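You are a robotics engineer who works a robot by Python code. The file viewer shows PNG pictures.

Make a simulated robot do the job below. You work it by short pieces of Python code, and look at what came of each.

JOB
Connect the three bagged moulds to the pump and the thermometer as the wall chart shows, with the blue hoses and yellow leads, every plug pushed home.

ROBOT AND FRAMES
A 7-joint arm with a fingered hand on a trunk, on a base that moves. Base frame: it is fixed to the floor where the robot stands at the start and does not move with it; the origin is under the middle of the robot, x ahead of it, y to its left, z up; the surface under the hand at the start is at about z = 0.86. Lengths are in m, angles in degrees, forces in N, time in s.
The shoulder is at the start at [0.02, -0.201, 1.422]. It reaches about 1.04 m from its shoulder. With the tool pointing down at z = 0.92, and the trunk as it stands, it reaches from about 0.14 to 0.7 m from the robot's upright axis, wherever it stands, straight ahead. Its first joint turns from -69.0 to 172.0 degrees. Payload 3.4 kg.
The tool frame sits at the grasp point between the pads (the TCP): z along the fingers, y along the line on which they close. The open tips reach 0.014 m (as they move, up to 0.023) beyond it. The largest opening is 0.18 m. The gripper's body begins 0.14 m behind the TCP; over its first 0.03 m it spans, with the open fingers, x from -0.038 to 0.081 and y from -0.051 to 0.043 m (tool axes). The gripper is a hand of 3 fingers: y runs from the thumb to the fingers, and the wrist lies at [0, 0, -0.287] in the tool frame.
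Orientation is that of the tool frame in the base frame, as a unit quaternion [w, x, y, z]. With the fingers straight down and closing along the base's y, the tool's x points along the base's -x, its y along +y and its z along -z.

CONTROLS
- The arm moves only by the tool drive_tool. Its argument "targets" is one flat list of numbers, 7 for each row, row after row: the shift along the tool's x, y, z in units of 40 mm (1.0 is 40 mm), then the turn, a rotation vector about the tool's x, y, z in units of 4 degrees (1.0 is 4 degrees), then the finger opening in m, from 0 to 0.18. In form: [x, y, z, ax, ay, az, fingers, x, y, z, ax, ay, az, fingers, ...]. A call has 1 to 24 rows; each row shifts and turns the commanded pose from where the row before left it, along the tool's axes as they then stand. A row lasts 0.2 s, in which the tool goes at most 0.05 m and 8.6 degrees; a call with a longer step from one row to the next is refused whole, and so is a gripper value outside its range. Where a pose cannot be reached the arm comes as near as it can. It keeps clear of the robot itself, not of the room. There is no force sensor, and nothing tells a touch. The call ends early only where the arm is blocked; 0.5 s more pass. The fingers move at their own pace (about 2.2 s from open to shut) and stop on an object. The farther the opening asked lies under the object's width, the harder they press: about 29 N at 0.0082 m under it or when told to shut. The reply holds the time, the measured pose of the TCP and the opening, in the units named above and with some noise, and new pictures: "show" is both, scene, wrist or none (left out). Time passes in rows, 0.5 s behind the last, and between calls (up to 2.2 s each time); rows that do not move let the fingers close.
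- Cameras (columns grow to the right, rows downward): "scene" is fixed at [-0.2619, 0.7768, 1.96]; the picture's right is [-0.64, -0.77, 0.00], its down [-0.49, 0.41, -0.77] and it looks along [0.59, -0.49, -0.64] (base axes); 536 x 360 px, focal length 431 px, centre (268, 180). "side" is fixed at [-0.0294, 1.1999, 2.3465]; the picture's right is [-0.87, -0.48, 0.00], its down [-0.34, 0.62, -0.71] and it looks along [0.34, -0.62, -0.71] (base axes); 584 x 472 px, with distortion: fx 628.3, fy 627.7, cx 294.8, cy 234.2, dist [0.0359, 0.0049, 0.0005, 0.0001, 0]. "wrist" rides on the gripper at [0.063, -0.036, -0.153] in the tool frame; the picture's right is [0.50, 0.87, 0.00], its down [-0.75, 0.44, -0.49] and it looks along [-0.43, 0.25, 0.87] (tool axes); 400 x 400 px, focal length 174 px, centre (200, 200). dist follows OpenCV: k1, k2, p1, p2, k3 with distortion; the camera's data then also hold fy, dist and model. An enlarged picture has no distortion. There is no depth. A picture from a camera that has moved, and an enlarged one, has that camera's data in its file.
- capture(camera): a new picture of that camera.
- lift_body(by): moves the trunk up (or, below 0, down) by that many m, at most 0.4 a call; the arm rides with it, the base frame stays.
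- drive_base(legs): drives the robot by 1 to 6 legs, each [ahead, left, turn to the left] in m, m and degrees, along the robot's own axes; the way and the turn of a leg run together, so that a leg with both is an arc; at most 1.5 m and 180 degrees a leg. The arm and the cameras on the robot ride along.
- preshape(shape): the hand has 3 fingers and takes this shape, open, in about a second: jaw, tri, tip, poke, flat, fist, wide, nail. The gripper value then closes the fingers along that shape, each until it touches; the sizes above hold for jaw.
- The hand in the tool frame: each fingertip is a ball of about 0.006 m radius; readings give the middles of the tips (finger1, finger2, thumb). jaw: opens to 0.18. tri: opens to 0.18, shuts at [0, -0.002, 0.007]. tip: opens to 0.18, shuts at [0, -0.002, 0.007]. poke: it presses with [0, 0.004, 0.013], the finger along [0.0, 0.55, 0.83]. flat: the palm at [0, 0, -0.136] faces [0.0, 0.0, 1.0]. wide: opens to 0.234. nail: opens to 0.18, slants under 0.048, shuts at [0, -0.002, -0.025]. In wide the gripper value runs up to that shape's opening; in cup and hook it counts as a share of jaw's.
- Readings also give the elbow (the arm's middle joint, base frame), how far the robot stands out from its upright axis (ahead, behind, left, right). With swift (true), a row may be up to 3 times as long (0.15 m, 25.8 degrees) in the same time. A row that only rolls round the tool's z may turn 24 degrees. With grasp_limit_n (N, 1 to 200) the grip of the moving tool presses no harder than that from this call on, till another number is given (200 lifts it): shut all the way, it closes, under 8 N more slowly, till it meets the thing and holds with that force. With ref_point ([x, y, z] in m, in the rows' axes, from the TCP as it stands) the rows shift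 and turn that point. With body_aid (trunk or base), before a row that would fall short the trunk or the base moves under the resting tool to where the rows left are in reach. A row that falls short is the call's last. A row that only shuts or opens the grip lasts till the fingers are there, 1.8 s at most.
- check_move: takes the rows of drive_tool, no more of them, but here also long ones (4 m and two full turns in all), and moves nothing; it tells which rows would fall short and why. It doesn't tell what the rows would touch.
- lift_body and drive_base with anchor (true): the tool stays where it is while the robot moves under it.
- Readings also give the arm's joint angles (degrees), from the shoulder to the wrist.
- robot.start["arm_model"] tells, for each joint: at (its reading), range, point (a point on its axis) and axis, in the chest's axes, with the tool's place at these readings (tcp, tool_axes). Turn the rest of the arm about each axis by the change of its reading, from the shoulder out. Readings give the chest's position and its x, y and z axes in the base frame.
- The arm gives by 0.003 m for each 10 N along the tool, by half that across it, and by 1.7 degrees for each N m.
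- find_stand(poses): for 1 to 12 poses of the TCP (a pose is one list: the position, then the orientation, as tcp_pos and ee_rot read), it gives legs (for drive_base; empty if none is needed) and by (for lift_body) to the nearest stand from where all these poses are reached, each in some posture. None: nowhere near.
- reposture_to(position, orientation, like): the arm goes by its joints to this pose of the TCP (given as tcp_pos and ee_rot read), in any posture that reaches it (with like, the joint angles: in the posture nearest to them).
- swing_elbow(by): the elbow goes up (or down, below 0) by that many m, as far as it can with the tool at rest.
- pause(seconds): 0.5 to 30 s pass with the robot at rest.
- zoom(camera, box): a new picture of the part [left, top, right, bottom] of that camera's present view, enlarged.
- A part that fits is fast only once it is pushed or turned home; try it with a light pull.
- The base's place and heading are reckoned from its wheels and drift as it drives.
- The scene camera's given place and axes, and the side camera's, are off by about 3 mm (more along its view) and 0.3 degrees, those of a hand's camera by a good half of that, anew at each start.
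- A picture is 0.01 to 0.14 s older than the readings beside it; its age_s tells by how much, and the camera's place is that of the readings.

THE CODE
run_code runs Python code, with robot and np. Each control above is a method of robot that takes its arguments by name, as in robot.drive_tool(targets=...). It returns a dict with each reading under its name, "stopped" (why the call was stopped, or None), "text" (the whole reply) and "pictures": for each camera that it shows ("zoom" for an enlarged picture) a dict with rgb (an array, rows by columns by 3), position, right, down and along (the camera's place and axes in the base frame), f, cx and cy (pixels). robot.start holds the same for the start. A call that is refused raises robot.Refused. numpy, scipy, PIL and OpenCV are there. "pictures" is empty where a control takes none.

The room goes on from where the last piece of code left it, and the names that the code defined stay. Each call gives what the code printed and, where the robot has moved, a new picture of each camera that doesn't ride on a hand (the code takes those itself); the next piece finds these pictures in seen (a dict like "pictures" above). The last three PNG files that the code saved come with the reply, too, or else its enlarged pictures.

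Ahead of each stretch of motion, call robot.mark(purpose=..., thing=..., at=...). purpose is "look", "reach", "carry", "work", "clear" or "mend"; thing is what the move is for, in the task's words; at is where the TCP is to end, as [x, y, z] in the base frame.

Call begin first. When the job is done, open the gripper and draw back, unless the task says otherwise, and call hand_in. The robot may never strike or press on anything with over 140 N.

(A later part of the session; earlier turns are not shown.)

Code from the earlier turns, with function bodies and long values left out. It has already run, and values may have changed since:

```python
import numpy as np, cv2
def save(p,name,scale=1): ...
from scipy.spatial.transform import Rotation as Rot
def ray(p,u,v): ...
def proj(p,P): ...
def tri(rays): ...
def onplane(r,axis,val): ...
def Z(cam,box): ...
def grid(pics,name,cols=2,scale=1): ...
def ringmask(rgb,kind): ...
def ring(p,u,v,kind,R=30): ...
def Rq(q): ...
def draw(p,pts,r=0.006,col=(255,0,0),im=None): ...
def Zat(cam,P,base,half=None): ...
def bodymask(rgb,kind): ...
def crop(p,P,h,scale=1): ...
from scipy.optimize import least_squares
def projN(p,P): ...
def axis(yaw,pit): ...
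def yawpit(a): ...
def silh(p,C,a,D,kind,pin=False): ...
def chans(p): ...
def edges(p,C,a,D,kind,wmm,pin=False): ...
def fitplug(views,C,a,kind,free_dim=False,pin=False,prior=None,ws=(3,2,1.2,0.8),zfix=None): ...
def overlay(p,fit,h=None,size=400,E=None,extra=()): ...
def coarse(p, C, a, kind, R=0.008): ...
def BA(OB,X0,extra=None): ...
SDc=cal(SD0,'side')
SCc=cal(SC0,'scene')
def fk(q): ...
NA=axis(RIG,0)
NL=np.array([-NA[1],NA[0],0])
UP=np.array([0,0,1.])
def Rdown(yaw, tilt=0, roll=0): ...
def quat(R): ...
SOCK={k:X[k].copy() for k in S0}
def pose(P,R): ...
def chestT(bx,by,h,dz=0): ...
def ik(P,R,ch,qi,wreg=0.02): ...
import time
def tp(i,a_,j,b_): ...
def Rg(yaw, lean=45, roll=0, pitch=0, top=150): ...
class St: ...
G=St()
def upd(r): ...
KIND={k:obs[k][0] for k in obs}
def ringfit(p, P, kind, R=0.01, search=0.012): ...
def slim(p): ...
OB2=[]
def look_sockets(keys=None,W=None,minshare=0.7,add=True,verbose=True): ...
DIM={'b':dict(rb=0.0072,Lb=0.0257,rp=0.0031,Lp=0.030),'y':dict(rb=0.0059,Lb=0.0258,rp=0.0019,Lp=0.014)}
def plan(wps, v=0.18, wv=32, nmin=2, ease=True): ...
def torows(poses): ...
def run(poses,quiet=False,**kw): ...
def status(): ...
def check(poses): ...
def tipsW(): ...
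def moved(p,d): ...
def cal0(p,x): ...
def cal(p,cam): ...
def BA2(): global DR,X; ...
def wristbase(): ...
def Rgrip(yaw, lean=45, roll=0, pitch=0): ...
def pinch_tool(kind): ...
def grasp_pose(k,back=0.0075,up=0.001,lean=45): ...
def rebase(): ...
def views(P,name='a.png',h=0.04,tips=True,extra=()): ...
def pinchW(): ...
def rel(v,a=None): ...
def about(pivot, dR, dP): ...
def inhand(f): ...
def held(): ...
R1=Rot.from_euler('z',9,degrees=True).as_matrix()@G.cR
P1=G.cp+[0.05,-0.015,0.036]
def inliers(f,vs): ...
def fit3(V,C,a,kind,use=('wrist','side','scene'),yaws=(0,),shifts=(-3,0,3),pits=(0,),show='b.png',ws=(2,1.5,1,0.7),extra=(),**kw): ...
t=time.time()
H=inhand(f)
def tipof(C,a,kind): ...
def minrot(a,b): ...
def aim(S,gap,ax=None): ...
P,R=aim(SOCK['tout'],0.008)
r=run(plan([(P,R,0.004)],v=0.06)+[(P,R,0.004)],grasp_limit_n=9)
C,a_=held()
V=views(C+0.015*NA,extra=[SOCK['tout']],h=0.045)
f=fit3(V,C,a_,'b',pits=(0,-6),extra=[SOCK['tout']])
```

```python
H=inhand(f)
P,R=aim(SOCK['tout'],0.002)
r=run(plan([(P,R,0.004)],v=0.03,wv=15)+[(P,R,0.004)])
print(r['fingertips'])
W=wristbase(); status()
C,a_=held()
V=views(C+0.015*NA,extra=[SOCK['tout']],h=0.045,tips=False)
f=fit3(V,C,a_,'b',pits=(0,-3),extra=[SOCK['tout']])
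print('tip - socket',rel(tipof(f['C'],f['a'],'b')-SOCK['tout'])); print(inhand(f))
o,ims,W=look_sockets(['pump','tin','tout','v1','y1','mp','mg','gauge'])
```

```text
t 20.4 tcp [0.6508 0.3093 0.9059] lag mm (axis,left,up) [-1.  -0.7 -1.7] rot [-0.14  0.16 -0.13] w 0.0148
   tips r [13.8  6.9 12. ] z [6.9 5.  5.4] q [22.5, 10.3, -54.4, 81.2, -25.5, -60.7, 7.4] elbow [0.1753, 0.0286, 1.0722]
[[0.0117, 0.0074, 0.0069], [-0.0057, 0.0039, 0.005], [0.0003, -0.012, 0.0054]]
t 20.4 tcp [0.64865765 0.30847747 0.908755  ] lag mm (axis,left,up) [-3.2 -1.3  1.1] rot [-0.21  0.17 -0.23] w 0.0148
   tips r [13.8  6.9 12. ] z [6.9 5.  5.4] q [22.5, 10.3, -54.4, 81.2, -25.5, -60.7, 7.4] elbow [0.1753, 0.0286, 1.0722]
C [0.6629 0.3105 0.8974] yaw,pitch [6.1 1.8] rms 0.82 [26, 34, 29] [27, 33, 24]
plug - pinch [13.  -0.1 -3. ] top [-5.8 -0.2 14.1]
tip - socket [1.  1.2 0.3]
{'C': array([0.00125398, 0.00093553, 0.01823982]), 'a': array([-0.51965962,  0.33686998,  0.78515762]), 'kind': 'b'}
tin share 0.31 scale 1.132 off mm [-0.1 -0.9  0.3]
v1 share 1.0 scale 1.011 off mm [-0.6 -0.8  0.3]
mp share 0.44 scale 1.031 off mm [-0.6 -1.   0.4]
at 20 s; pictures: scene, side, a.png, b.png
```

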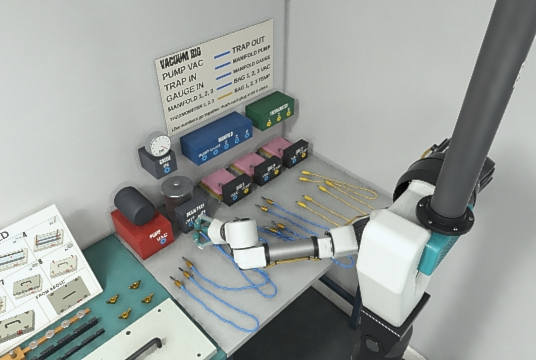

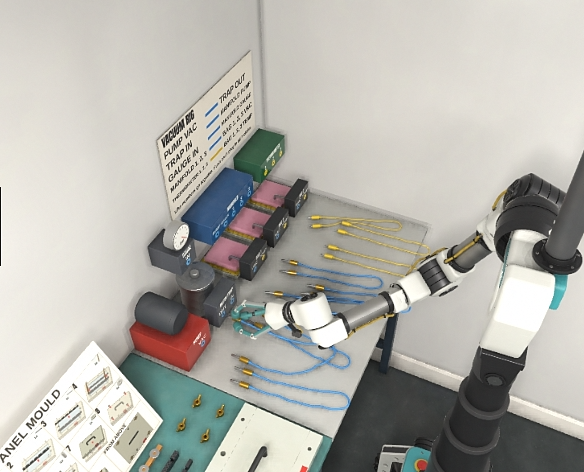

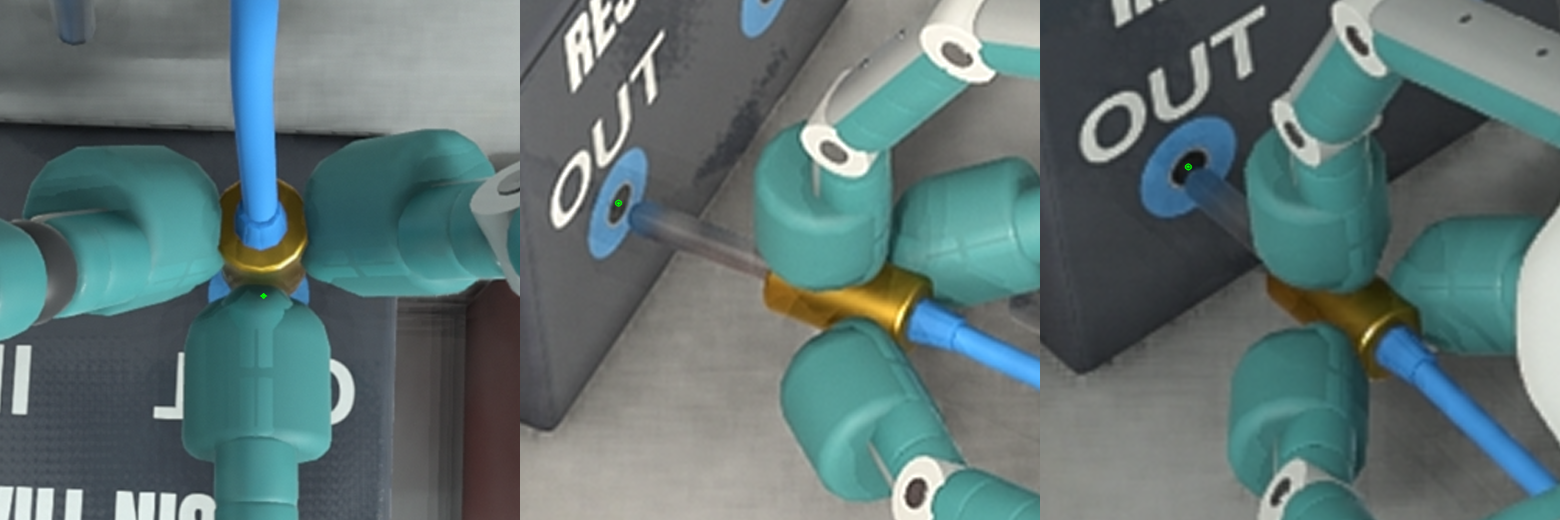

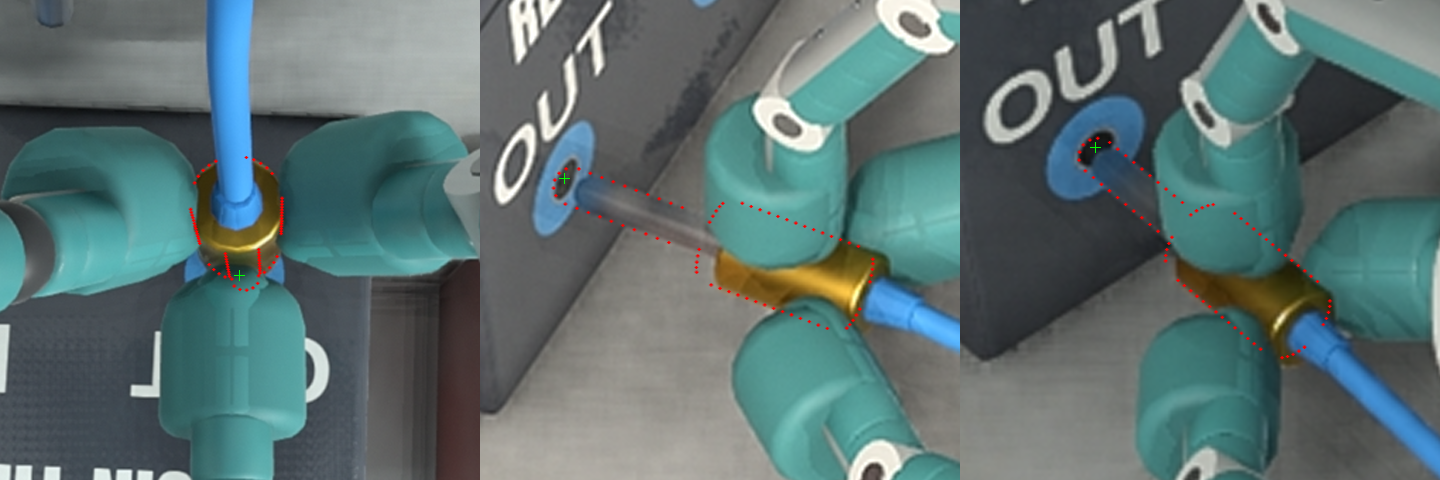

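```python
def shifted(p,d):
    q={k:v for k,v in p.items()}; q['position']=p['position']+d; return q
def tie_wrist(near,n=4,verbose=True):
    # shift of the wrist camera that makes the seen rings agree with the socket map
    A=np.eye(3)/0.001**2*0.09; b=np.zeros(3); used=[]
    for k in sorted(SOCK,key=lambda k:np.linalg.norm(SOCK[k]-near))[:8]:
        P=SOCK[k]; dv=P-W['position']
        if dv@W['along']<0.03 or dv@NA/np.linalg.norm(dv)<0.3: continue
        uv=proj(W,P)
        if uv.min()<8 or uv.max()>392: continue
        p=Zat('wrist',P,W); q=cal(p,'wrist'); r=ringfit(q,P,KIND[k],search=0.003)
        if r is None or r[1]<0.42 or abs(r[2]-1.012)>0.035: continue
        if r[1]>0.8: OB2.append(('wrist',slim(p),k,r[0],2.5))
        o,d=ray(q,*r[0]); M=np.eye(3)-np.outer(d,d); w=(r[1]/0.001)**2*min(1,(0.25/np.linalg.norm(dv))**2)
        A+=w*M; b+=w*M@(P-o); used.append((k,round(r[1],2)))
        if len(used)>=n: break
    d=np.linalg.solve(A,b)
    if verbose: print('wrist tie',rel(d),used)
    return d
def getviews(P,tie=None):
    global W
    W=wristbase(); d=tie_wrist(P); G.p=G.p+d; G.d=d
    V={'wrist':shifted(cal(Zat('wrist',P,W,half=45),'wrist'),d)}
    for cam,base in (('side',SDc),('scene',SCc)): V[cam]=cal(Zat(cam,P,base),cam)
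    return V
def fitplug(views,C,a,kind,free_dim=False,pin=False,prior=None,ws=(3,2,1.2,0.8),zfix=None,sig=(0.02,0.02,0.3),notip=False):
    D=dict(DIM[kind]); x=np.r_[C,yawpit(a),np.zeros(3)]
    x0=x.copy()
    if prior is not None: x0[:3]=prior[0]; x0[3:5]=yawpit(prior[1])
    a0=axis(*x0[3:5]); l0=np.cross(UP,a0); l0/=np.linalg.norm(l0); B=np.stack([a0/sig[0],l0/sig[1],np.cross(a0,l0)/sig[1]])
    isw=[p['f']<1500 for p in views]
    for it,w in enumerate(ws):
        C,a=x[:3],axis(x[3],x[4]); pn=pin and it>0
        E=[edges(p,C+(x[5:] if iw else 0),a,D,kind,w,pn) for p,iw in zip(views,isw)]
        if notip: E=[[k for k in e if k[3]!=3] for e in E]
        E=[(np.array([k[0] for k in e]),np.array([k[1] for k in e]),np.array([k[2] for k in e])) if e else None for e in E]
        def f(x):
            C,a=x[:3],axis(x[3],x[4]); r=[]
            for p,e,iw in zip(views,E,isw):
                if e is None: continue
                pts,_,_=silh(p,C+(x[5:] if iw else 0),a,D,kind,pn); uv=projN(p,pts[e[0]])
                r.append(((uv-e[1])*e[2]).sum(1)*(0.6 if iw else 1))
            r+=[B@(x[:3]-x0[:3]),(x[3:5]-x0[3:5])/sig[2],x[5:]/(0.0002 if len(views)>1 else 1e-5)]
            if zfix is not None: r.append([(x[2]-zfix)/1e-5,x[4]/1e-3])
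            return np.concatenate(r)
        s=least_squares(f,x,loss='soft_l1',f_scale=0.5,x_scale=np.r_[[1e-3]*3,[0.02]*2,[1e-3]*3],max_nfev=15); x=s.x
    return dict(C=x[:3],a=axis(x[3],x[4]),D=D,rms=np.sqrt(np.mean(s.fun**2)),n=[0 if e is None else len(e[0]) for e in E],kind=kind,dw=x[5:])
def inliers(f,vs):
    sc_=0;cnt=[]
    for p in vs:
        iw=p['f']<1500; C=f['C']+(f['dw'] if iw else 0)
        e=edges(p,C,f['a'],f['D'],f['kind'],1.0,True); c=0
        if e:
            pts,_,_=silh(p,C,f['a'],f['D'],f['kind'],True); uv=projN(p,pts[[k[0] for k in e]])
            r=((uv-np.array([k[1] for k in e]))*np.array([k[2] for k in e])).sum(1)
            mm=np.abs(r)/(p['f']/((C-p['position'])@p['along']))*1000
            c=(np.exp(-(mm/0.5)**2)*np.array([[1,1.2 if iw else 2.5,0.8,1][k[3]] for k in e])).sum()
        sc_+=c;cnt.append(round(float(c)))
    return sc_,cnt
def measure(sk,pits=(0,-4),shifts=(-2,0,2),use=('wrist','side','scene'),upd_=True,**kw):
    global V,f,H
    C,a=G.p+G.R@H['C'],None
    wristbase(); C,a=held()
    V=getviews(C+0.012*a); C,a=held()
    f=fit3(V,C,a,H['kind'],use=use,pits=pits,shifts=shifts,extra=[SOCK[sk]] if sk else [],prior=(C,a),sig=(0.001,0.001,0.1),**kw)
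    if sk: print('tip - socket',rel(tipof(f['C'],f['a'],H['kind'])-SOCK[sk]),'front-socket',rel(f['C']+f['a']*DIM[H['kind']]['Lb']/2-SOCK[sk]))
    Hn=inhand(f); print('in hand change',rel(G.R@(Hn['C']-H['C'])),'lean_eff',round(float(np.degrees(np.arcsin(Hn['a'][2]))),1),'dw',rel(f['dw']))
    if upd_: H=Hn
    return f
f=measure('tout')
```

```text
wrist tie [ 0.6  0.7 -0.2] [('v1', np.float64(1.0))]
C [0.6591 0.3111 0.8984] yaw,pitch [5.2 1.1] rms 0.68 [22, 36, 27] [21, 30, 25]
plug - pinch [ 8.8  0.3 -1.5] top [-1.7 -0.5 12.8]
tip - socket [-2.7  1.4  0.7] front-socket [-32.7   0.8   0.2]
in hand change [0.7 0.5 0.2] lean_eff 52.5 dw [ 0.  -0.3  0.1]
at 20 s; pictures: b.png
```

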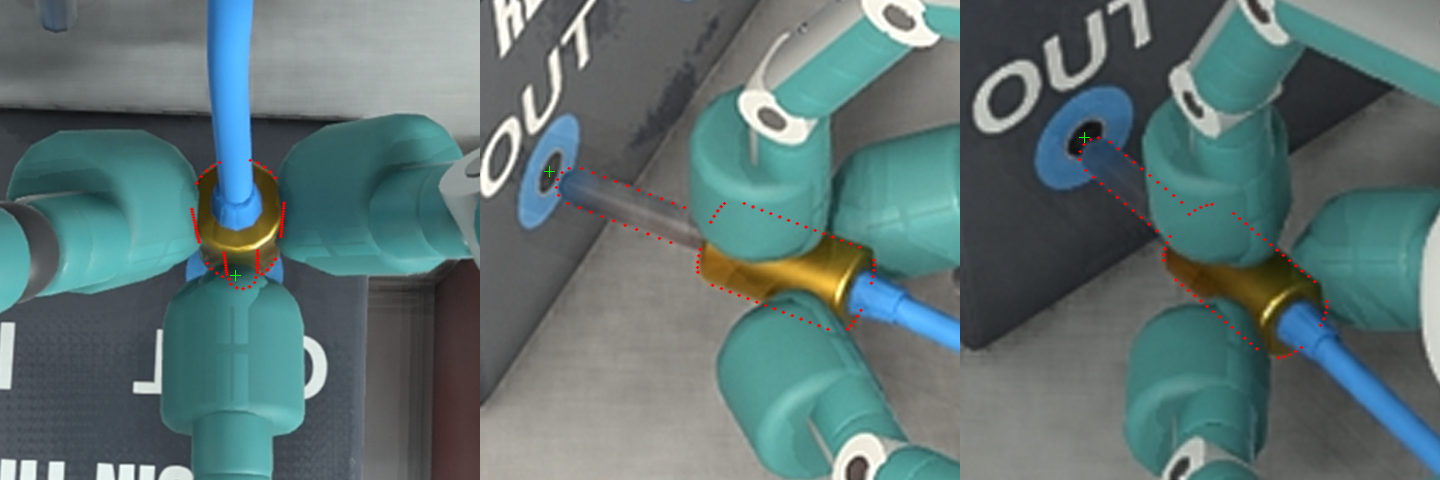

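```python
robot.mark(purpose='work',thing='blue hose plug into TRAP OUT',at=[float(x) for x in G.p+0.033*NA])
P=G.cp-0.001*NL-0.0003*UP; R=G.cR
poses=[(P+s_*NA/1000,R,0.004) for s_ in (0,1.5,4,7,11,15,19,22,22)]
r=run(poses); print(r['fingertips'])
f=measure('tout',notip=True); status()
```

```text
t 22.7 tcp [0.6707 0.3102 0.9056] lag mm (axis,left,up) [-3.  -0.2 -1.7] rot [-0.19  0.2  -0.28] w 0.0152
   tips r [13.5  5.3 12. ] z [6.3 5.4 5.4] q [24.7, 9.3, -53.9, 77.4, -24.2, -58.7, 6.9] elbow [0.1931, 0.0386, 1.0802]
[[0.0113, 0.0073, 0.0063], [-0.0048, 0.0023, 0.0054], [0.0003, -0.012, 0.0054]]
wrist tie [ 0.2  0.3 -0.3] [('v1', np.float64(1.0))]
C [0.6788 0.3115 0.8975] yaw,pitch [4.2 1. ] rms 1.01 [21, 26, 17] [18, 28, 18]
plug - pinch [ 6.4  0.9 -1.7] top [ 0.2 -1.8 11.2]
tip - socket [17.  -0.4 -0.1] front-socket [-13.   -0.4  -0.6]
in hand change [-2.6  0.3  0.1] lean_eff 52.6 dw [-0.1 -1.3  0.1]
t 22.7 tcp [0.67147656 0.30953418 0.90764051] lag mm (axis,left,up) [-2.3 -0.9  0.3] rot [-0.21  0.13 -0.19] w 0.0152
   tips r [13.5  5.3 12. ] z [6.3 5.4 5.4] q [24.7, 9.3, -53.9, 77.4, -24.2, -58.7, 6.9] elbow [0.1931, 0.0386, 1.0802]
at 23 s; pictures: scene, side, b.png
```

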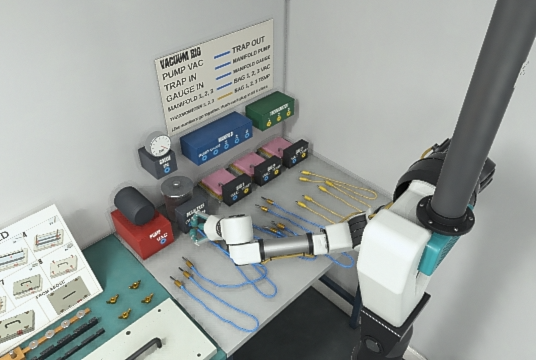

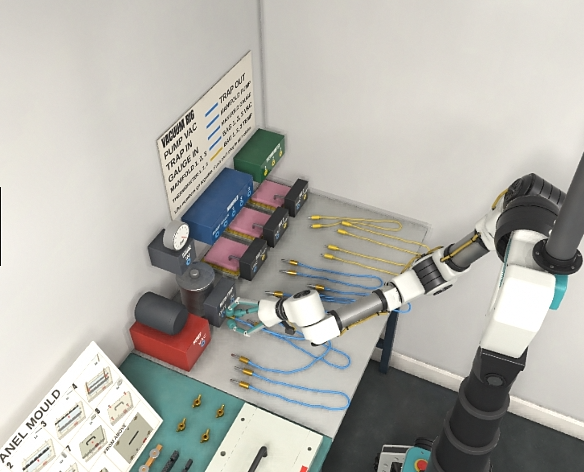

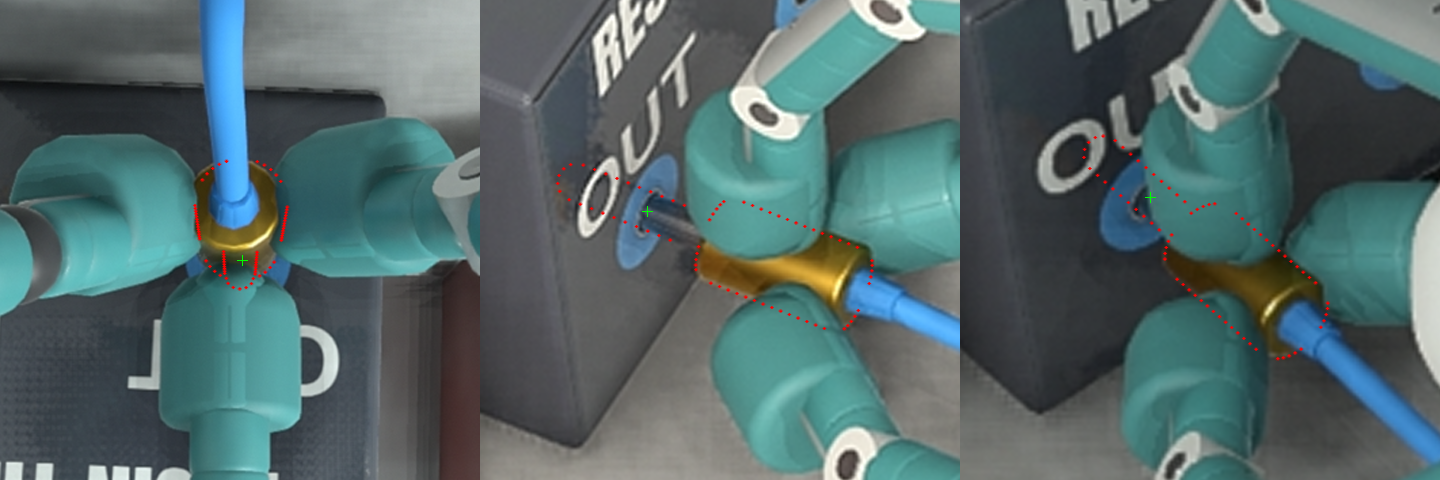

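```python
P=G.cp.copy(); R=G.cR
poses=[(P+s_*NA/1000,R,0.004) for s_ in (3,6,9,11.5,13.5,15,15)]
r=run(poses); print(r['fingertips'])
f=measure('tout',notip=True,shifts=(-4,-2,0)); status()
V=views(f['C'],extra=[SOCK['tout']],h=0.045,tips=False)
```

```text
t 24.7 tcp [0.6862 0.3102 0.909 ] lag mm (axis,left,up) [-2.6 -1.3  1.7] rot [-0.22 -0.1  -0.08] w 0.0083
   tips r [8.2 4.8 8.1] z [6.2 6.6 6.4] q [26.4, 8.7, -53.6, 74.9, -23.5, -57.3, 6.6] elbow [0.1984, 0.0401, 1.0899]
[[0.005, 0.0065, 0.0062], [-0.004, 0.0026, 0.0066], [0.0001, -0.0081, 0.0064]]
wrist tie [-1.1  1.5  0.9] [('tin', np.float64(0.56)), ('pump', np.float64(1.0)), ('v1', np.float64(1.0))]
C [0.6939 0.3119 0.9017] yaw,pitch [4.7 7. ] rms 0.78 [1, 3, 3] [2, 3, 2]
plug - pinch [ 3.4  0.7 -4.5] top [ 1.9 -0.8  9.6]
tip - socket [31.8 -0.6  8.5] front-socket [ 2.  -1.   4.9]
in hand change [-0.1 -0.4  0.2] lean_eff 46.9 dw [-0. -0. -0.]
t 24.7 tcp [0.68660263 0.31032662 0.91155574] lag mm (axis,left,up) [-2.2 -1.2  4.2] rot [-0.24 -0.13 -0.1 ] w 0.0083
   tips r [8.2 4.8 8.1] z [6.2 6.6 6.4] q [26.4, 8.7, -53.6, 74.9, -23.5, -57.3, 6.6] elbow [0.1984, 0.0401, 1.0899]
at 25 s; pictures: scene, side, b.png, a.png
```

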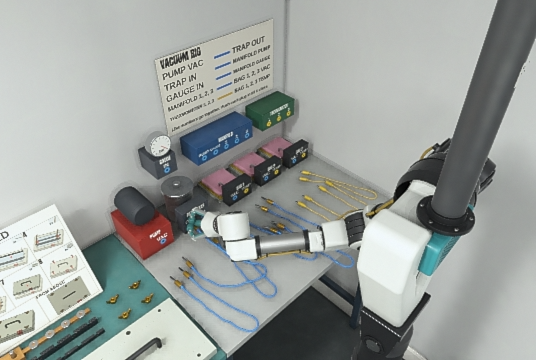

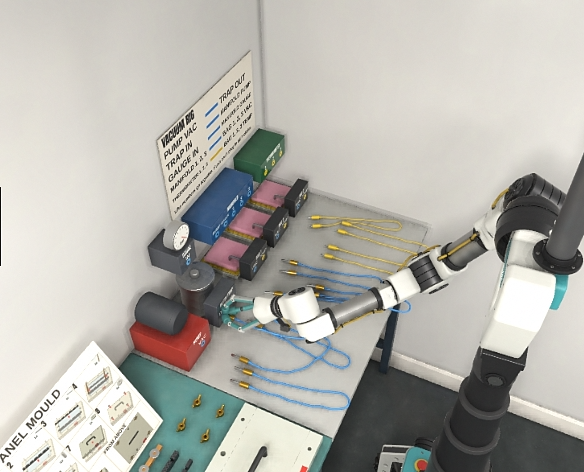

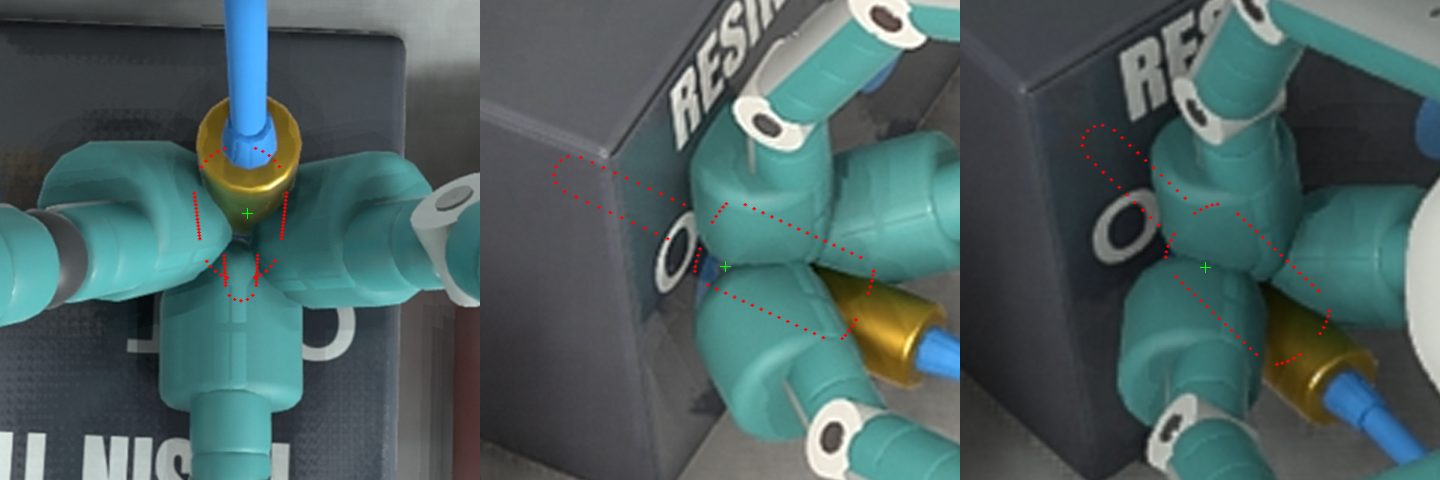

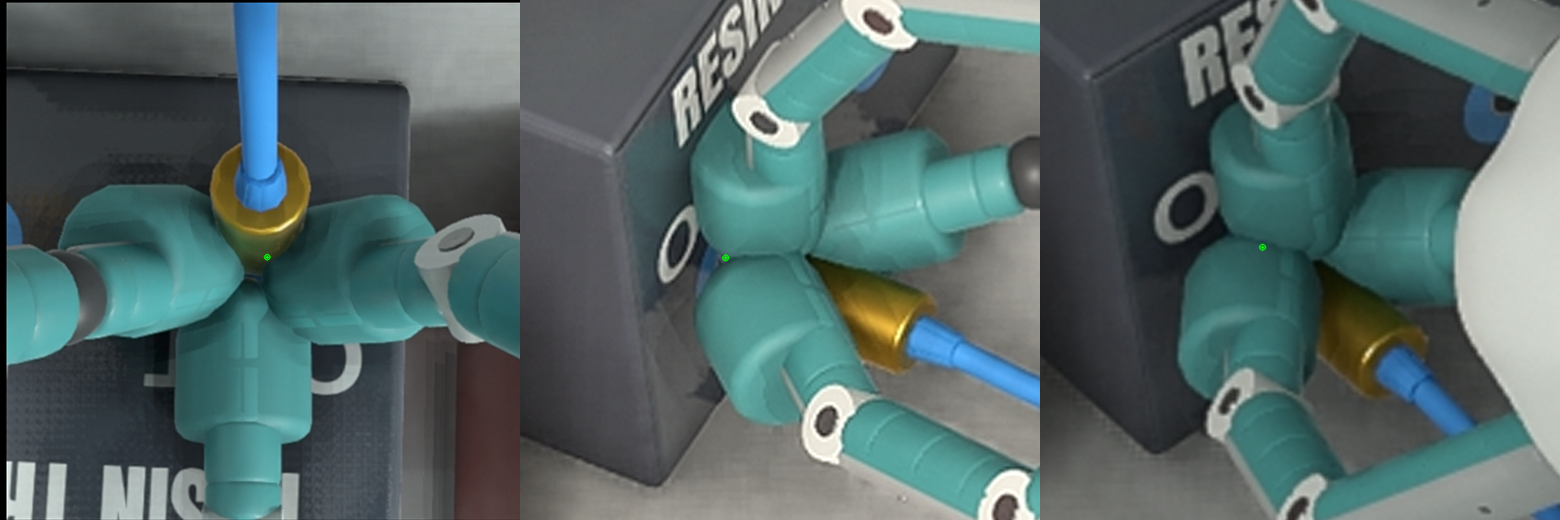

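```python
robot.mark(purpose='mend',thing='blue hose plug in TRAP OUT',at=[float(x) for x in G.p-0.028*NA])
P=G.cp.copy(); R=G.cR
poses=[(P,R,0.028)]+plan([(P-0.028*NA-0.001*UP,R,0.028)],v=0.05)
poses=[(p_,R,0.028) for p_,_,_ in poses]
r=run(poses+[poses[-1]]); print(r['fingertips'])
def insock(sk,kind,gap):
    return SOCK[sk]-NA*(gap+DIM[kind]['Lb']/2)
V=getviews(insock('tout','b',0.004))
f=fit3(V,insock('tout','b',0.012),NA,'b',shifts=(-3,0,3,6,9),notip=True,extra=[SOCK['tout']],sig=(0.01,0.002,0.1))
print('front-socket',rel(f['C']+f['a']*DIM['b']['Lb']/2-SOCK['tout'])); status()
V=views(f['C'],extra=[SOCK['tout']],h=0.045)
```

```text
t 27.1 tcp [0.6606 0.308  0.9051] lag mm (axis,left,up) [-0.3 -1.7 -1.2] rot [-0.25  0.03 -0.22] w 0.0281
   tips r [20.5 21.4 20.6] z [7.9 7.9 7. ] q [23.7, 10.3, -54.7, 79.8, -24.7, -60.0, 7.7] elbow [0.1834, 0.0301, 1.0771]
[[0.0184, 0.009, 0.0079], [-0.0185, 0.0108, 0.0079], [-0.0001, -0.0206, 0.007]]
wrist tie [0.2 0.7 1.3] [('tout', np.float64(0.73)), ('v1', np.float64(1.0)), ('mp', np.float64(0.58))]
C [0.6803 0.3118 0.8972] yaw,pitch [4.5 1.1] rms 0.53 [41, 43, 42] [41, 52, 47]
plug - pinch [21.4  2.   2. ] top [-1.4 -0.5 23.3]
front-socket [-11.5  -0.2  -0.9]
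t 27.1 tcp [0.65947031 0.30911421 0.90795181] lag mm (axis,left,up) [-1.3 -0.5  1.6] rot [-0.19  0.11 -0.19] w 0.0281
   tips r [20.5 21.4 20.6] z [7.9 7.9 7. ] q [23.7, 10.3, -54.7, 79.8, -24.7, -60.0, 7.7] elbow [0.1834, 0.0301, 1.0771]
at 27 s; pictures: scene, side, b.png, a.png
```

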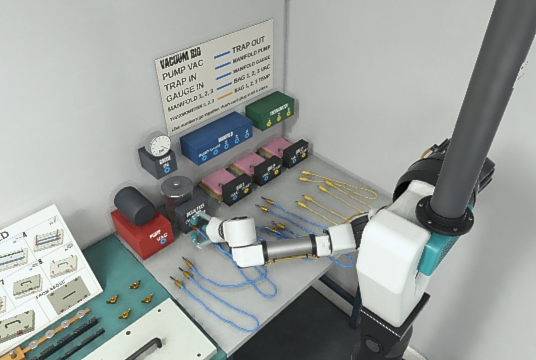

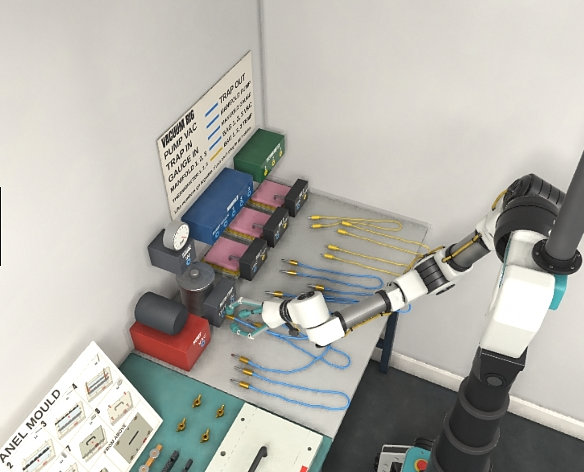

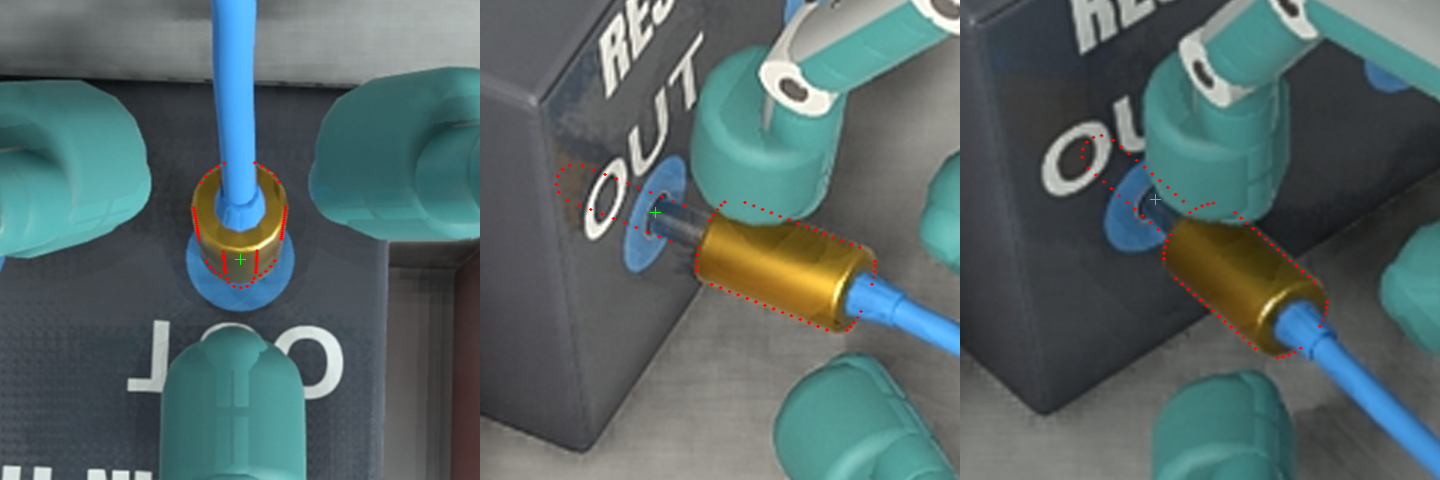

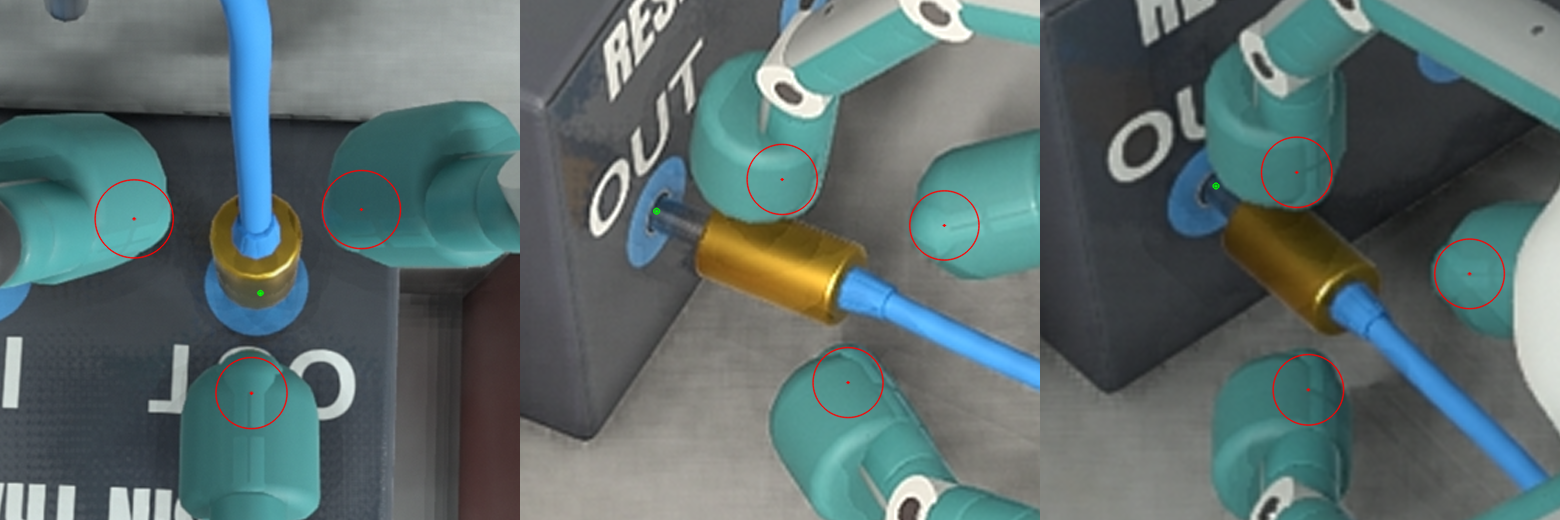

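```python
P=G.cp+0.0013*NL-0.0022*UP-0.0005*NA; R=G.cR
r=run([(P,R,0.028),(P,R,0.018),(P,R,0.007),(P,R,0.007)],grasp_limit_n=10); print(r['fingertips'])
V=getviews(f['C']); status()
print([rel(t-f['C']) for t in tipsW()])
V=views(f['C'],extra=[SOCK['tout']],h=0.045)
```

```text
t 29.1 tcp [0.6589 0.3114 0.9046] lag mm (axis,left,up) [-1.2  0.5  0.5] rot [-0.27 -0.07 -0.23] w 0.0091
   tips r [6.3 4.6 7.7] z [5.  6.7 5.3] q [23.7, 10.1, -54.8, 79.5, -25.0, -59.8, 7.9] elbow [0.1874, 0.0317, 1.0804]
[[0.0058, 0.0024, 0.005], [-0.0038, 0.0026, 0.0067], [0.0008, -0.0077, 0.0053]]
wrist tie [ 0.8  0.8 -0.2] [('v1', np.float64(1.0))]
t 29.1 tcp [0.65885605 0.31052039 0.90759251] lag mm (axis,left,up) [-1.3 -0.3  3.5] rot [-0.24 -0.05 -0.11] w 0.0091
   tips r [6.3 4.6 7.7] z [5.  6.7 5.3] q [23.7, 10.1, -54.8, 79.5, -25.0, -59.8, 7.9] elbow [0.1874, 0.0317, 1.0804]
[array([-19.7,   5. ,   4.1]), array([-13.3,   0.7,  10.1]), array([-19.8,  -6.2,   3.8])]
at 29 s; pictures: scene, side, a.png
```

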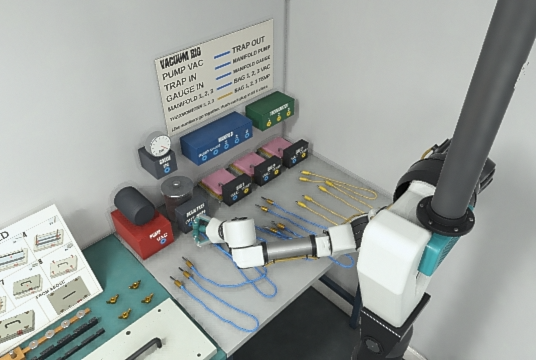

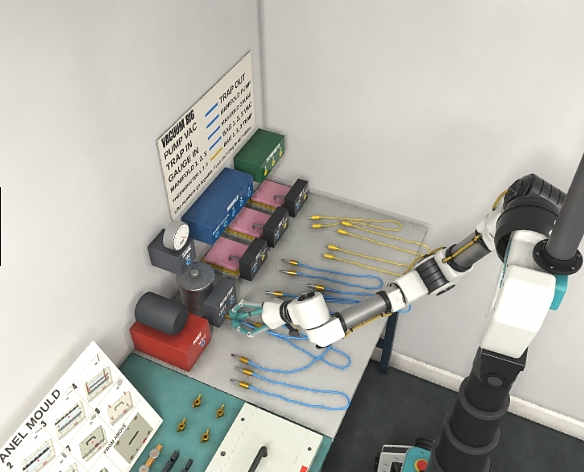

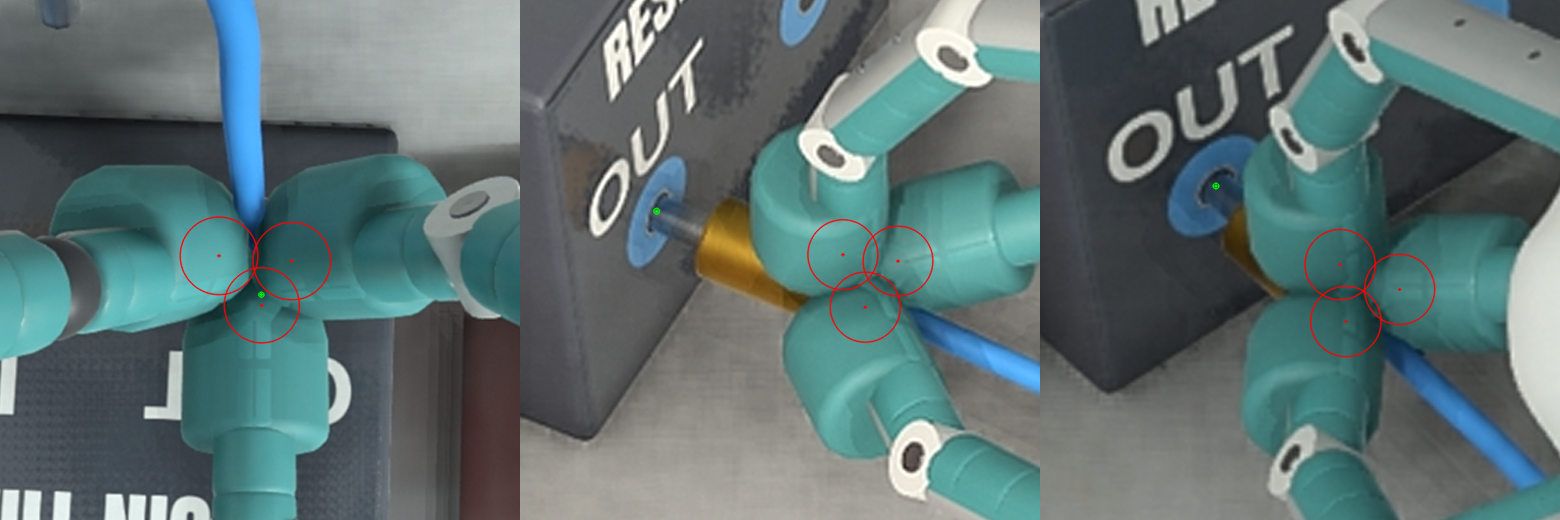

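```python
robot.mark(purpose='work',thing='blue hose plug home in TRAP OUT',at=[float(x) for x in G.p+0.013*NA])
P=G.cp.copy(); R=G.cR
r=run([(P+s_*NA/1000,R,0.007) for s_ in (2,5,8,11,13,13)]); print(r['fingertips'])
V=getviews(f['C']); status()
V=views(f['C'],extra=[SOCK['tout']],h=0.045,tips=False)
print([rel(t-SOCK['tout']) for t in tipsW()])
```

```text
t 30.4 tcp [0.6618 0.3125 0.9056] lag mm (axis,left,up) [-11.3   1.4   1.5] rot [-0.06  0.42 -0.18] w 0.0115
   tips r [7.3 4.  8.6] z [5.1 5.1 5.6] q [24.5, 9.6, -54.7, 78.3, -24.0, -59.5, 7.4] elbow [0.1911, 0.0353, 1.0801]
[[0.0069, 0.0025, 0.0051], [-0.0029, 0.0028, 0.0051], [0.0002, -0.0086, 0.0056]]
wrist tie [ 0.3 -0.1  1.5] [('v1', np.float64(1.0))]
t 30.4 tcp [0.66090279 0.31262664 0.90831076] lag mm (axis,left,up) [-12.1   1.6   4.2] rot [-0.09  0.38 -0.16] w 0.0115
   tips r [7.3 4.  8.6] z [5.1 5.1 5.6] q [24.5, 9.6, -54.7, 78.3, -24.0, -59.5, 7.4] elbow [0.1911, 0.0353, 1.0801]
[array([-42.4,   7.3,   2.9]), array([-37.2,   2.9,  10. ]), array([-41.8,  -5.6,   3.3])]
at 30 s; pictures: scene, side, a.png
```

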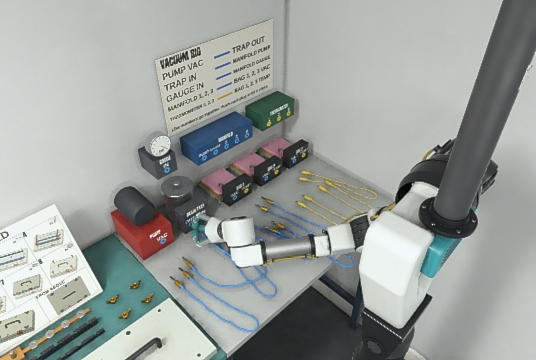

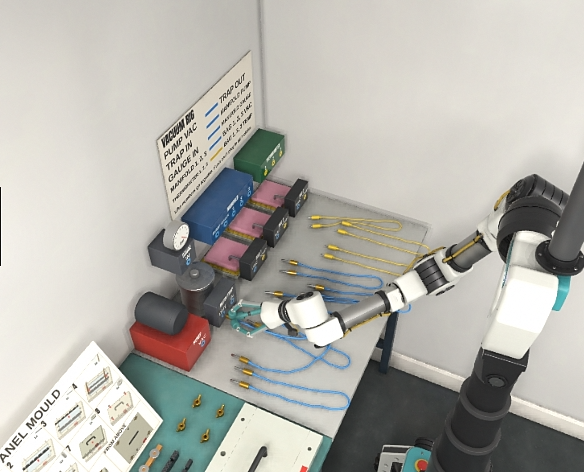

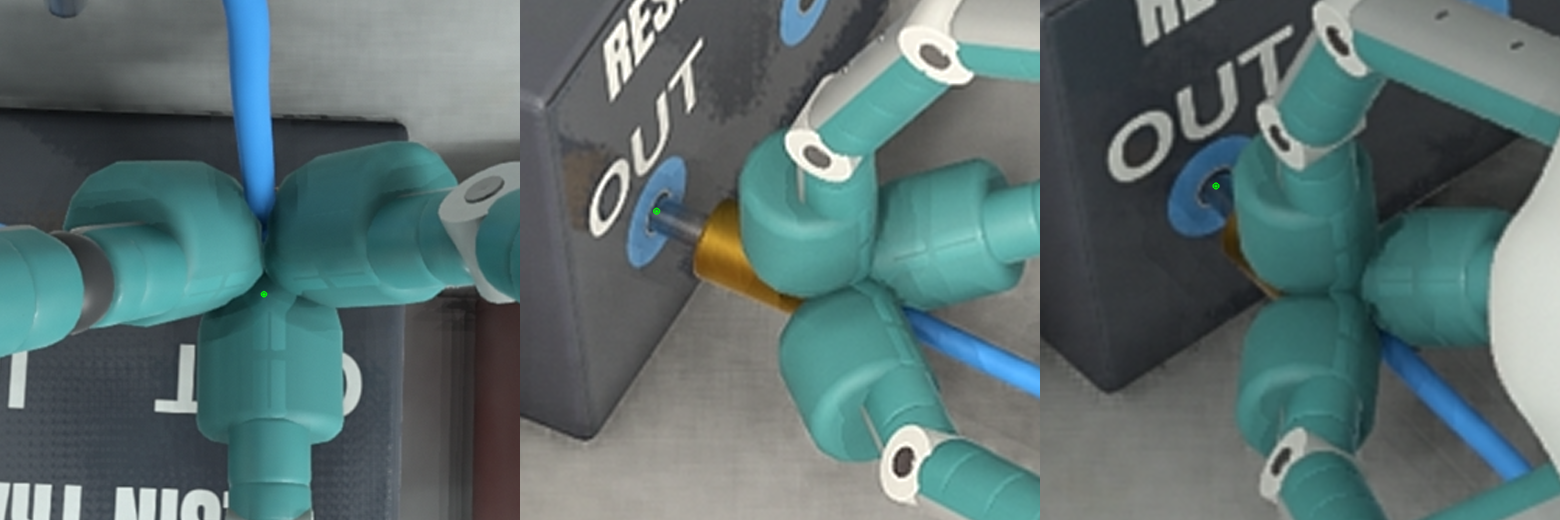

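```python
P=G.cp.copy(); R=G.cR
P2=P+0.0012*UP-0.0004*NL
poses=[(P-0.006*NA,R,0.007),(P-0.012*NA,R,0.007),(P-0.012*NA,R,0.028),(P2-0.006*NA,R,0.028),(P2-0.001*NA,R,0.024),(P2-0.001*NA,R,0.024)]
r=run(poses)
r=run([(G.cp,R,0.006),(G.cp,R,0.006)],grasp_limit_n=5); print(r['fingertips'])
V=getviews(f['C']); status()
f=fit3(V,f['C'],NA,'b',shifts=(-2,0,2),notip=True,extra=[SOCK['tout']],sig=(0.003,0.002,0.1),show='a.png')
print('front-socket',rel(f['C']+f['a']*DIM['b']['Lb']/2-SOCK['tout']))
robot.mark(purpose='work',thing='light pull on the plug in TRAP OUT',at=[float(x) for x in G.p-0.003*NA])
P=G.cp.copy()
r=run([(P-0.0015*NA,R,0.006),(P-0.003*NA,R,0.006),(P-0.003*NA,R,0.006)]); print(r['fingertips'])
V=getviews(f['C']); status()
f=fit3(V,f['C'],NA,'b',shifts=(-3,-1.5,0),notip=True,extra=[SOCK['tout']],sig=(0.003,0.002,0.1))
print('front-socket',rel(f['C']+f['a']*DIM['b']['Lb']/2-SOCK['tout']))
```

```text
t 32.6 tcp [0.6702 0.3109 0.9052] lag mm (axis,left,up) [-2.  -0.4 -0.1] rot [-0.35  0.06 -0.27] w 0.0236
   tips r [18.1 18.2 18.8] z [7.5 7.1 7.5] q [24.8, 9.5, -54.4, 77.4, -24.3, -58.7, 7.5] elbow [0.1912, 0.0371, 1.0785]
t 33.7 tcp [0.6702 0.3109 0.9052] lag mm (axis,left,up) [-2.  -0.4 -0.1] rot [-0.35  0.06 -0.27] w 0.0127
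   tips r [14.2  9.3 14. ] z [6.5 7.  7.5] q [24.8, 9.5, -54.4, 77.4, -24.3, -58.7, 7.5] elbow [0.1912, 0.0371, 1.0785]
[[0.012, 0.0075, 0.0065], [-0.0079, 0.005, 0.007], [-0.0002, -0.014, 0.0075]]
wrist tie [ 0.5  0.5 -0.1] [('v1', np.float64(1.0))]
t 33.7 tcp [0.67218247 0.30921081 0.90574852] lag mm (axis,left,up) [-0.1 -2.2  0.4] rot [-0.25  0.09 -0.24] w 0.0127
   tips r [14.2  9.3 14. ] z [6.5 7.  7.5] q [24.8, 9.5, -54.4, 77.4, -24.3, -58.7, 7.5] elbow [0.1912, 0.0371, 1.0785]
C [0.681  0.3113 0.8971] yaw,pitch [ 5.3 -0.9] rms 0.9 [34, 28, 24] [32, 26, 19]
plug - pinch [7.3 1.5 1.1] top [ 2. -1. 12.]
front-socket [-10.8  -0.6  -1.5]
t 34.9 tcp [0.6691 0.3102 0.9032] lag mm (axis,left,up) [-0.1 -1.  -2.1] rot [-0.17 -0.09 -0.18] w 0.0127
   tips r [12.8  9.3 11.9] z [8.6 7.  7.1] q [24.5, 9.6, -54.4, 77.7, -24.7, -58.8, 7.7] elbow [0.19, 0.0347, 1.0802]
[[0.0104, 0.0074, 0.0086], [-0.0079, 0.005, 0.007], [0.0005, -0.0119, 0.0071]]
wrist tie [1.4 1.3 0.7] [('v1', np.float64(1.0))]
t 34.9 tcp [0.6691325  0.31031744 0.90570489] lag mm (axis,left,up) [-0.1 -0.9  0.4] rot [-0.33  0.07 -0.18] w 0.0127
   tips r [12.8  9.3 11.9] z [8.6 7.  7.1] q [24.5, 9.6, -54.4, 77.7, -24.7, -58.8, 7.7] elbow [0.19, 0.0347, 1.0802]
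C [0.6807 0.3118 0.8972] yaw,pitch [3.9 1.3] rms 0.55 [22, 25, 17] [19, 33, 17]
plug - pinch [8.8 0.3 0.7] top [-0.2 -0.1 11.8]
front-socket [-11.1  -0.3  -0.9]
at 35 s; pictures: scene, side, a.png, b.png
```

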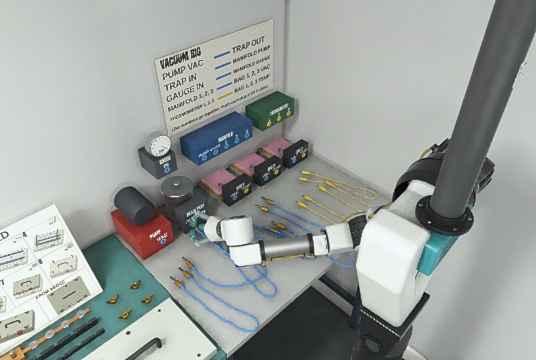

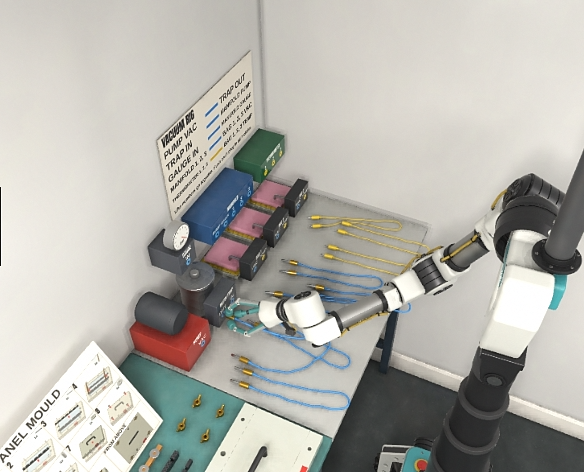

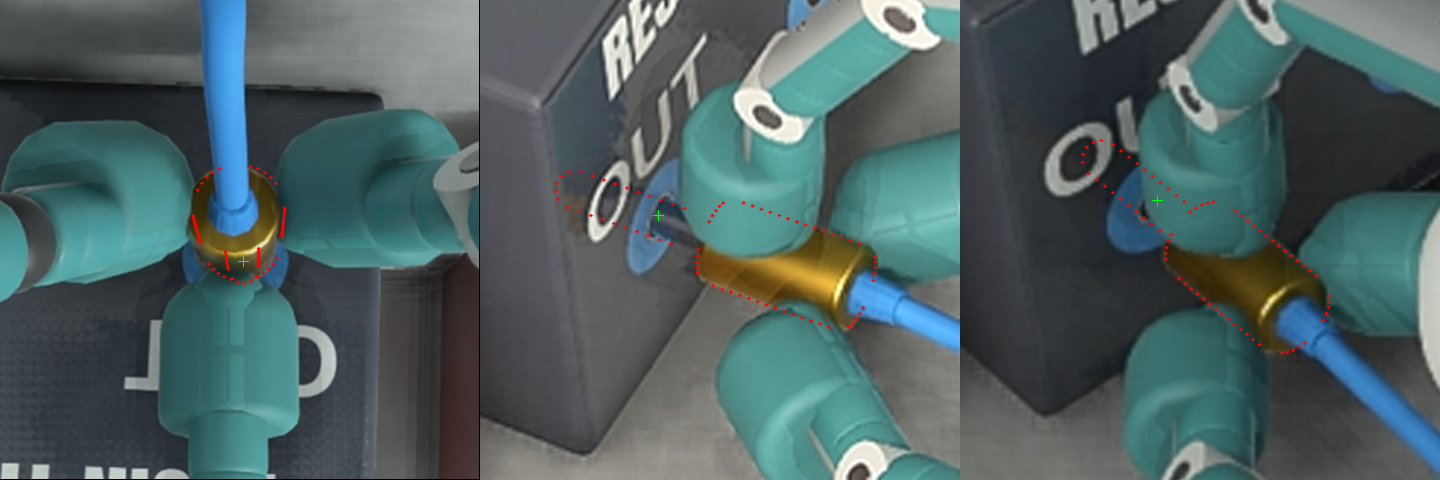

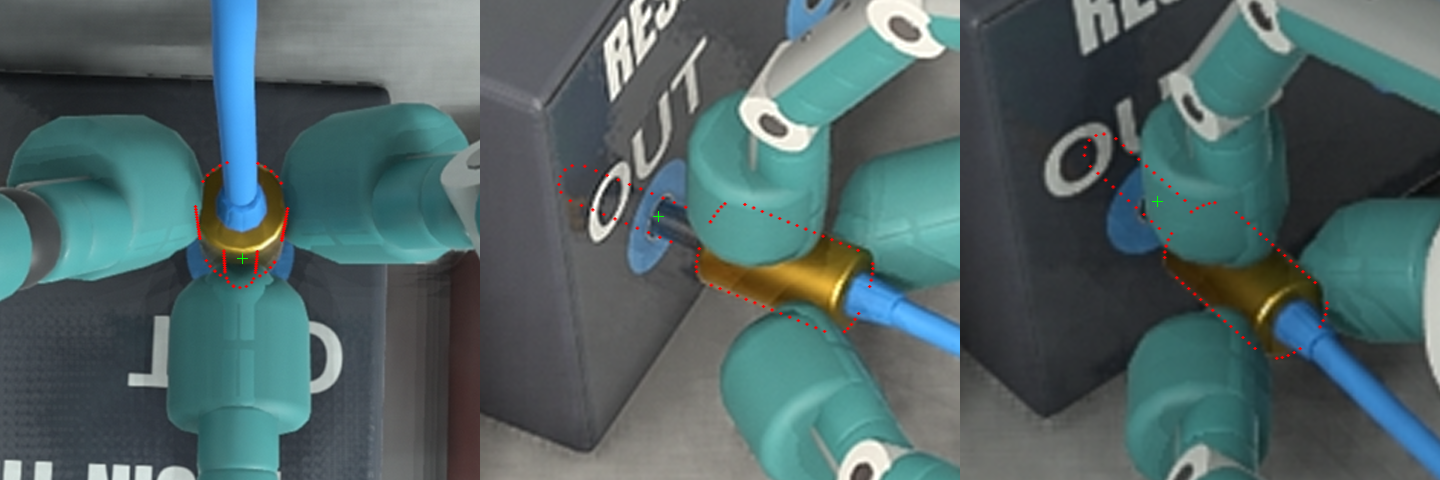

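```python
P=G.cp.copy()
r=run([(P+0.001*NA,R,0.003),(P+0.001*NA,R,0.003),(P-0.001*NA,R,0.003),(P-0.003*NA,R,0.003),(P-0.003*NA,R,0.003)],grasp_limit_n=10); print(r['fingertips'])
V=getviews(f['C']); status()
f=fit3(V,f['C'],NA,'b',shifts=(-4,-2,0),notip=True,extra=[SOCK['tout']],sig=(0.003,0.002,0.1))
print('front-socket',rel(f['C']+f['a']*DIM['b']['Lb']/2-SOCK['tout']))
```

```text
t 36.2 tcp [0.6678 0.3098 0.905 ] lag mm (axis,left,up) [ 1.5 -1.3 -0.3] rot [-0.13 -0.22 -0.31] w 0.0127
   tips r [14.   5.1 10.7] z [6.7 5.5 5.8] q [24.2, 9.7, -54.4, 78.3, -24.9, -59.0, 7.6] elbow [0.1887, 0.0356, 1.0832]
[[0.0114, 0.0082, 0.0067], [-0.0039, 0.0033, 0.0055], [0.0001, -0.0107, 0.0058]]
wrist tie [0.8 0.7 0.6] [('v1', np.float64(1.0))]
t 36.2 tcp [0.6675267  0.30958555 0.90725616] lag mm (axis,left,up) [ 1.2 -1.5  1.9] rot [-0.17 -0.22 -0.25] w 0.0127
   tips r [14.   5.1 10.7] z [6.7 5.5 5.8] q [24.2, 9.7, -54.4, 78.3, -24.9, -59.0, 7.6] elbow [0.1887, 0.0356, 1.0832]
C [0.6779 0.3118 0.8963] yaw,pitch [ 1.6 -0.7] rms 1.02 [10, 22, 15] [14, 24, 11]
plug - pinch [ 8.8  0.3 -2.6] top [-3.3 -0.6 11.7]
front-socket [-13.9  -0.7  -2.3]
at 36 s; pictures: scene, side, b.png
```

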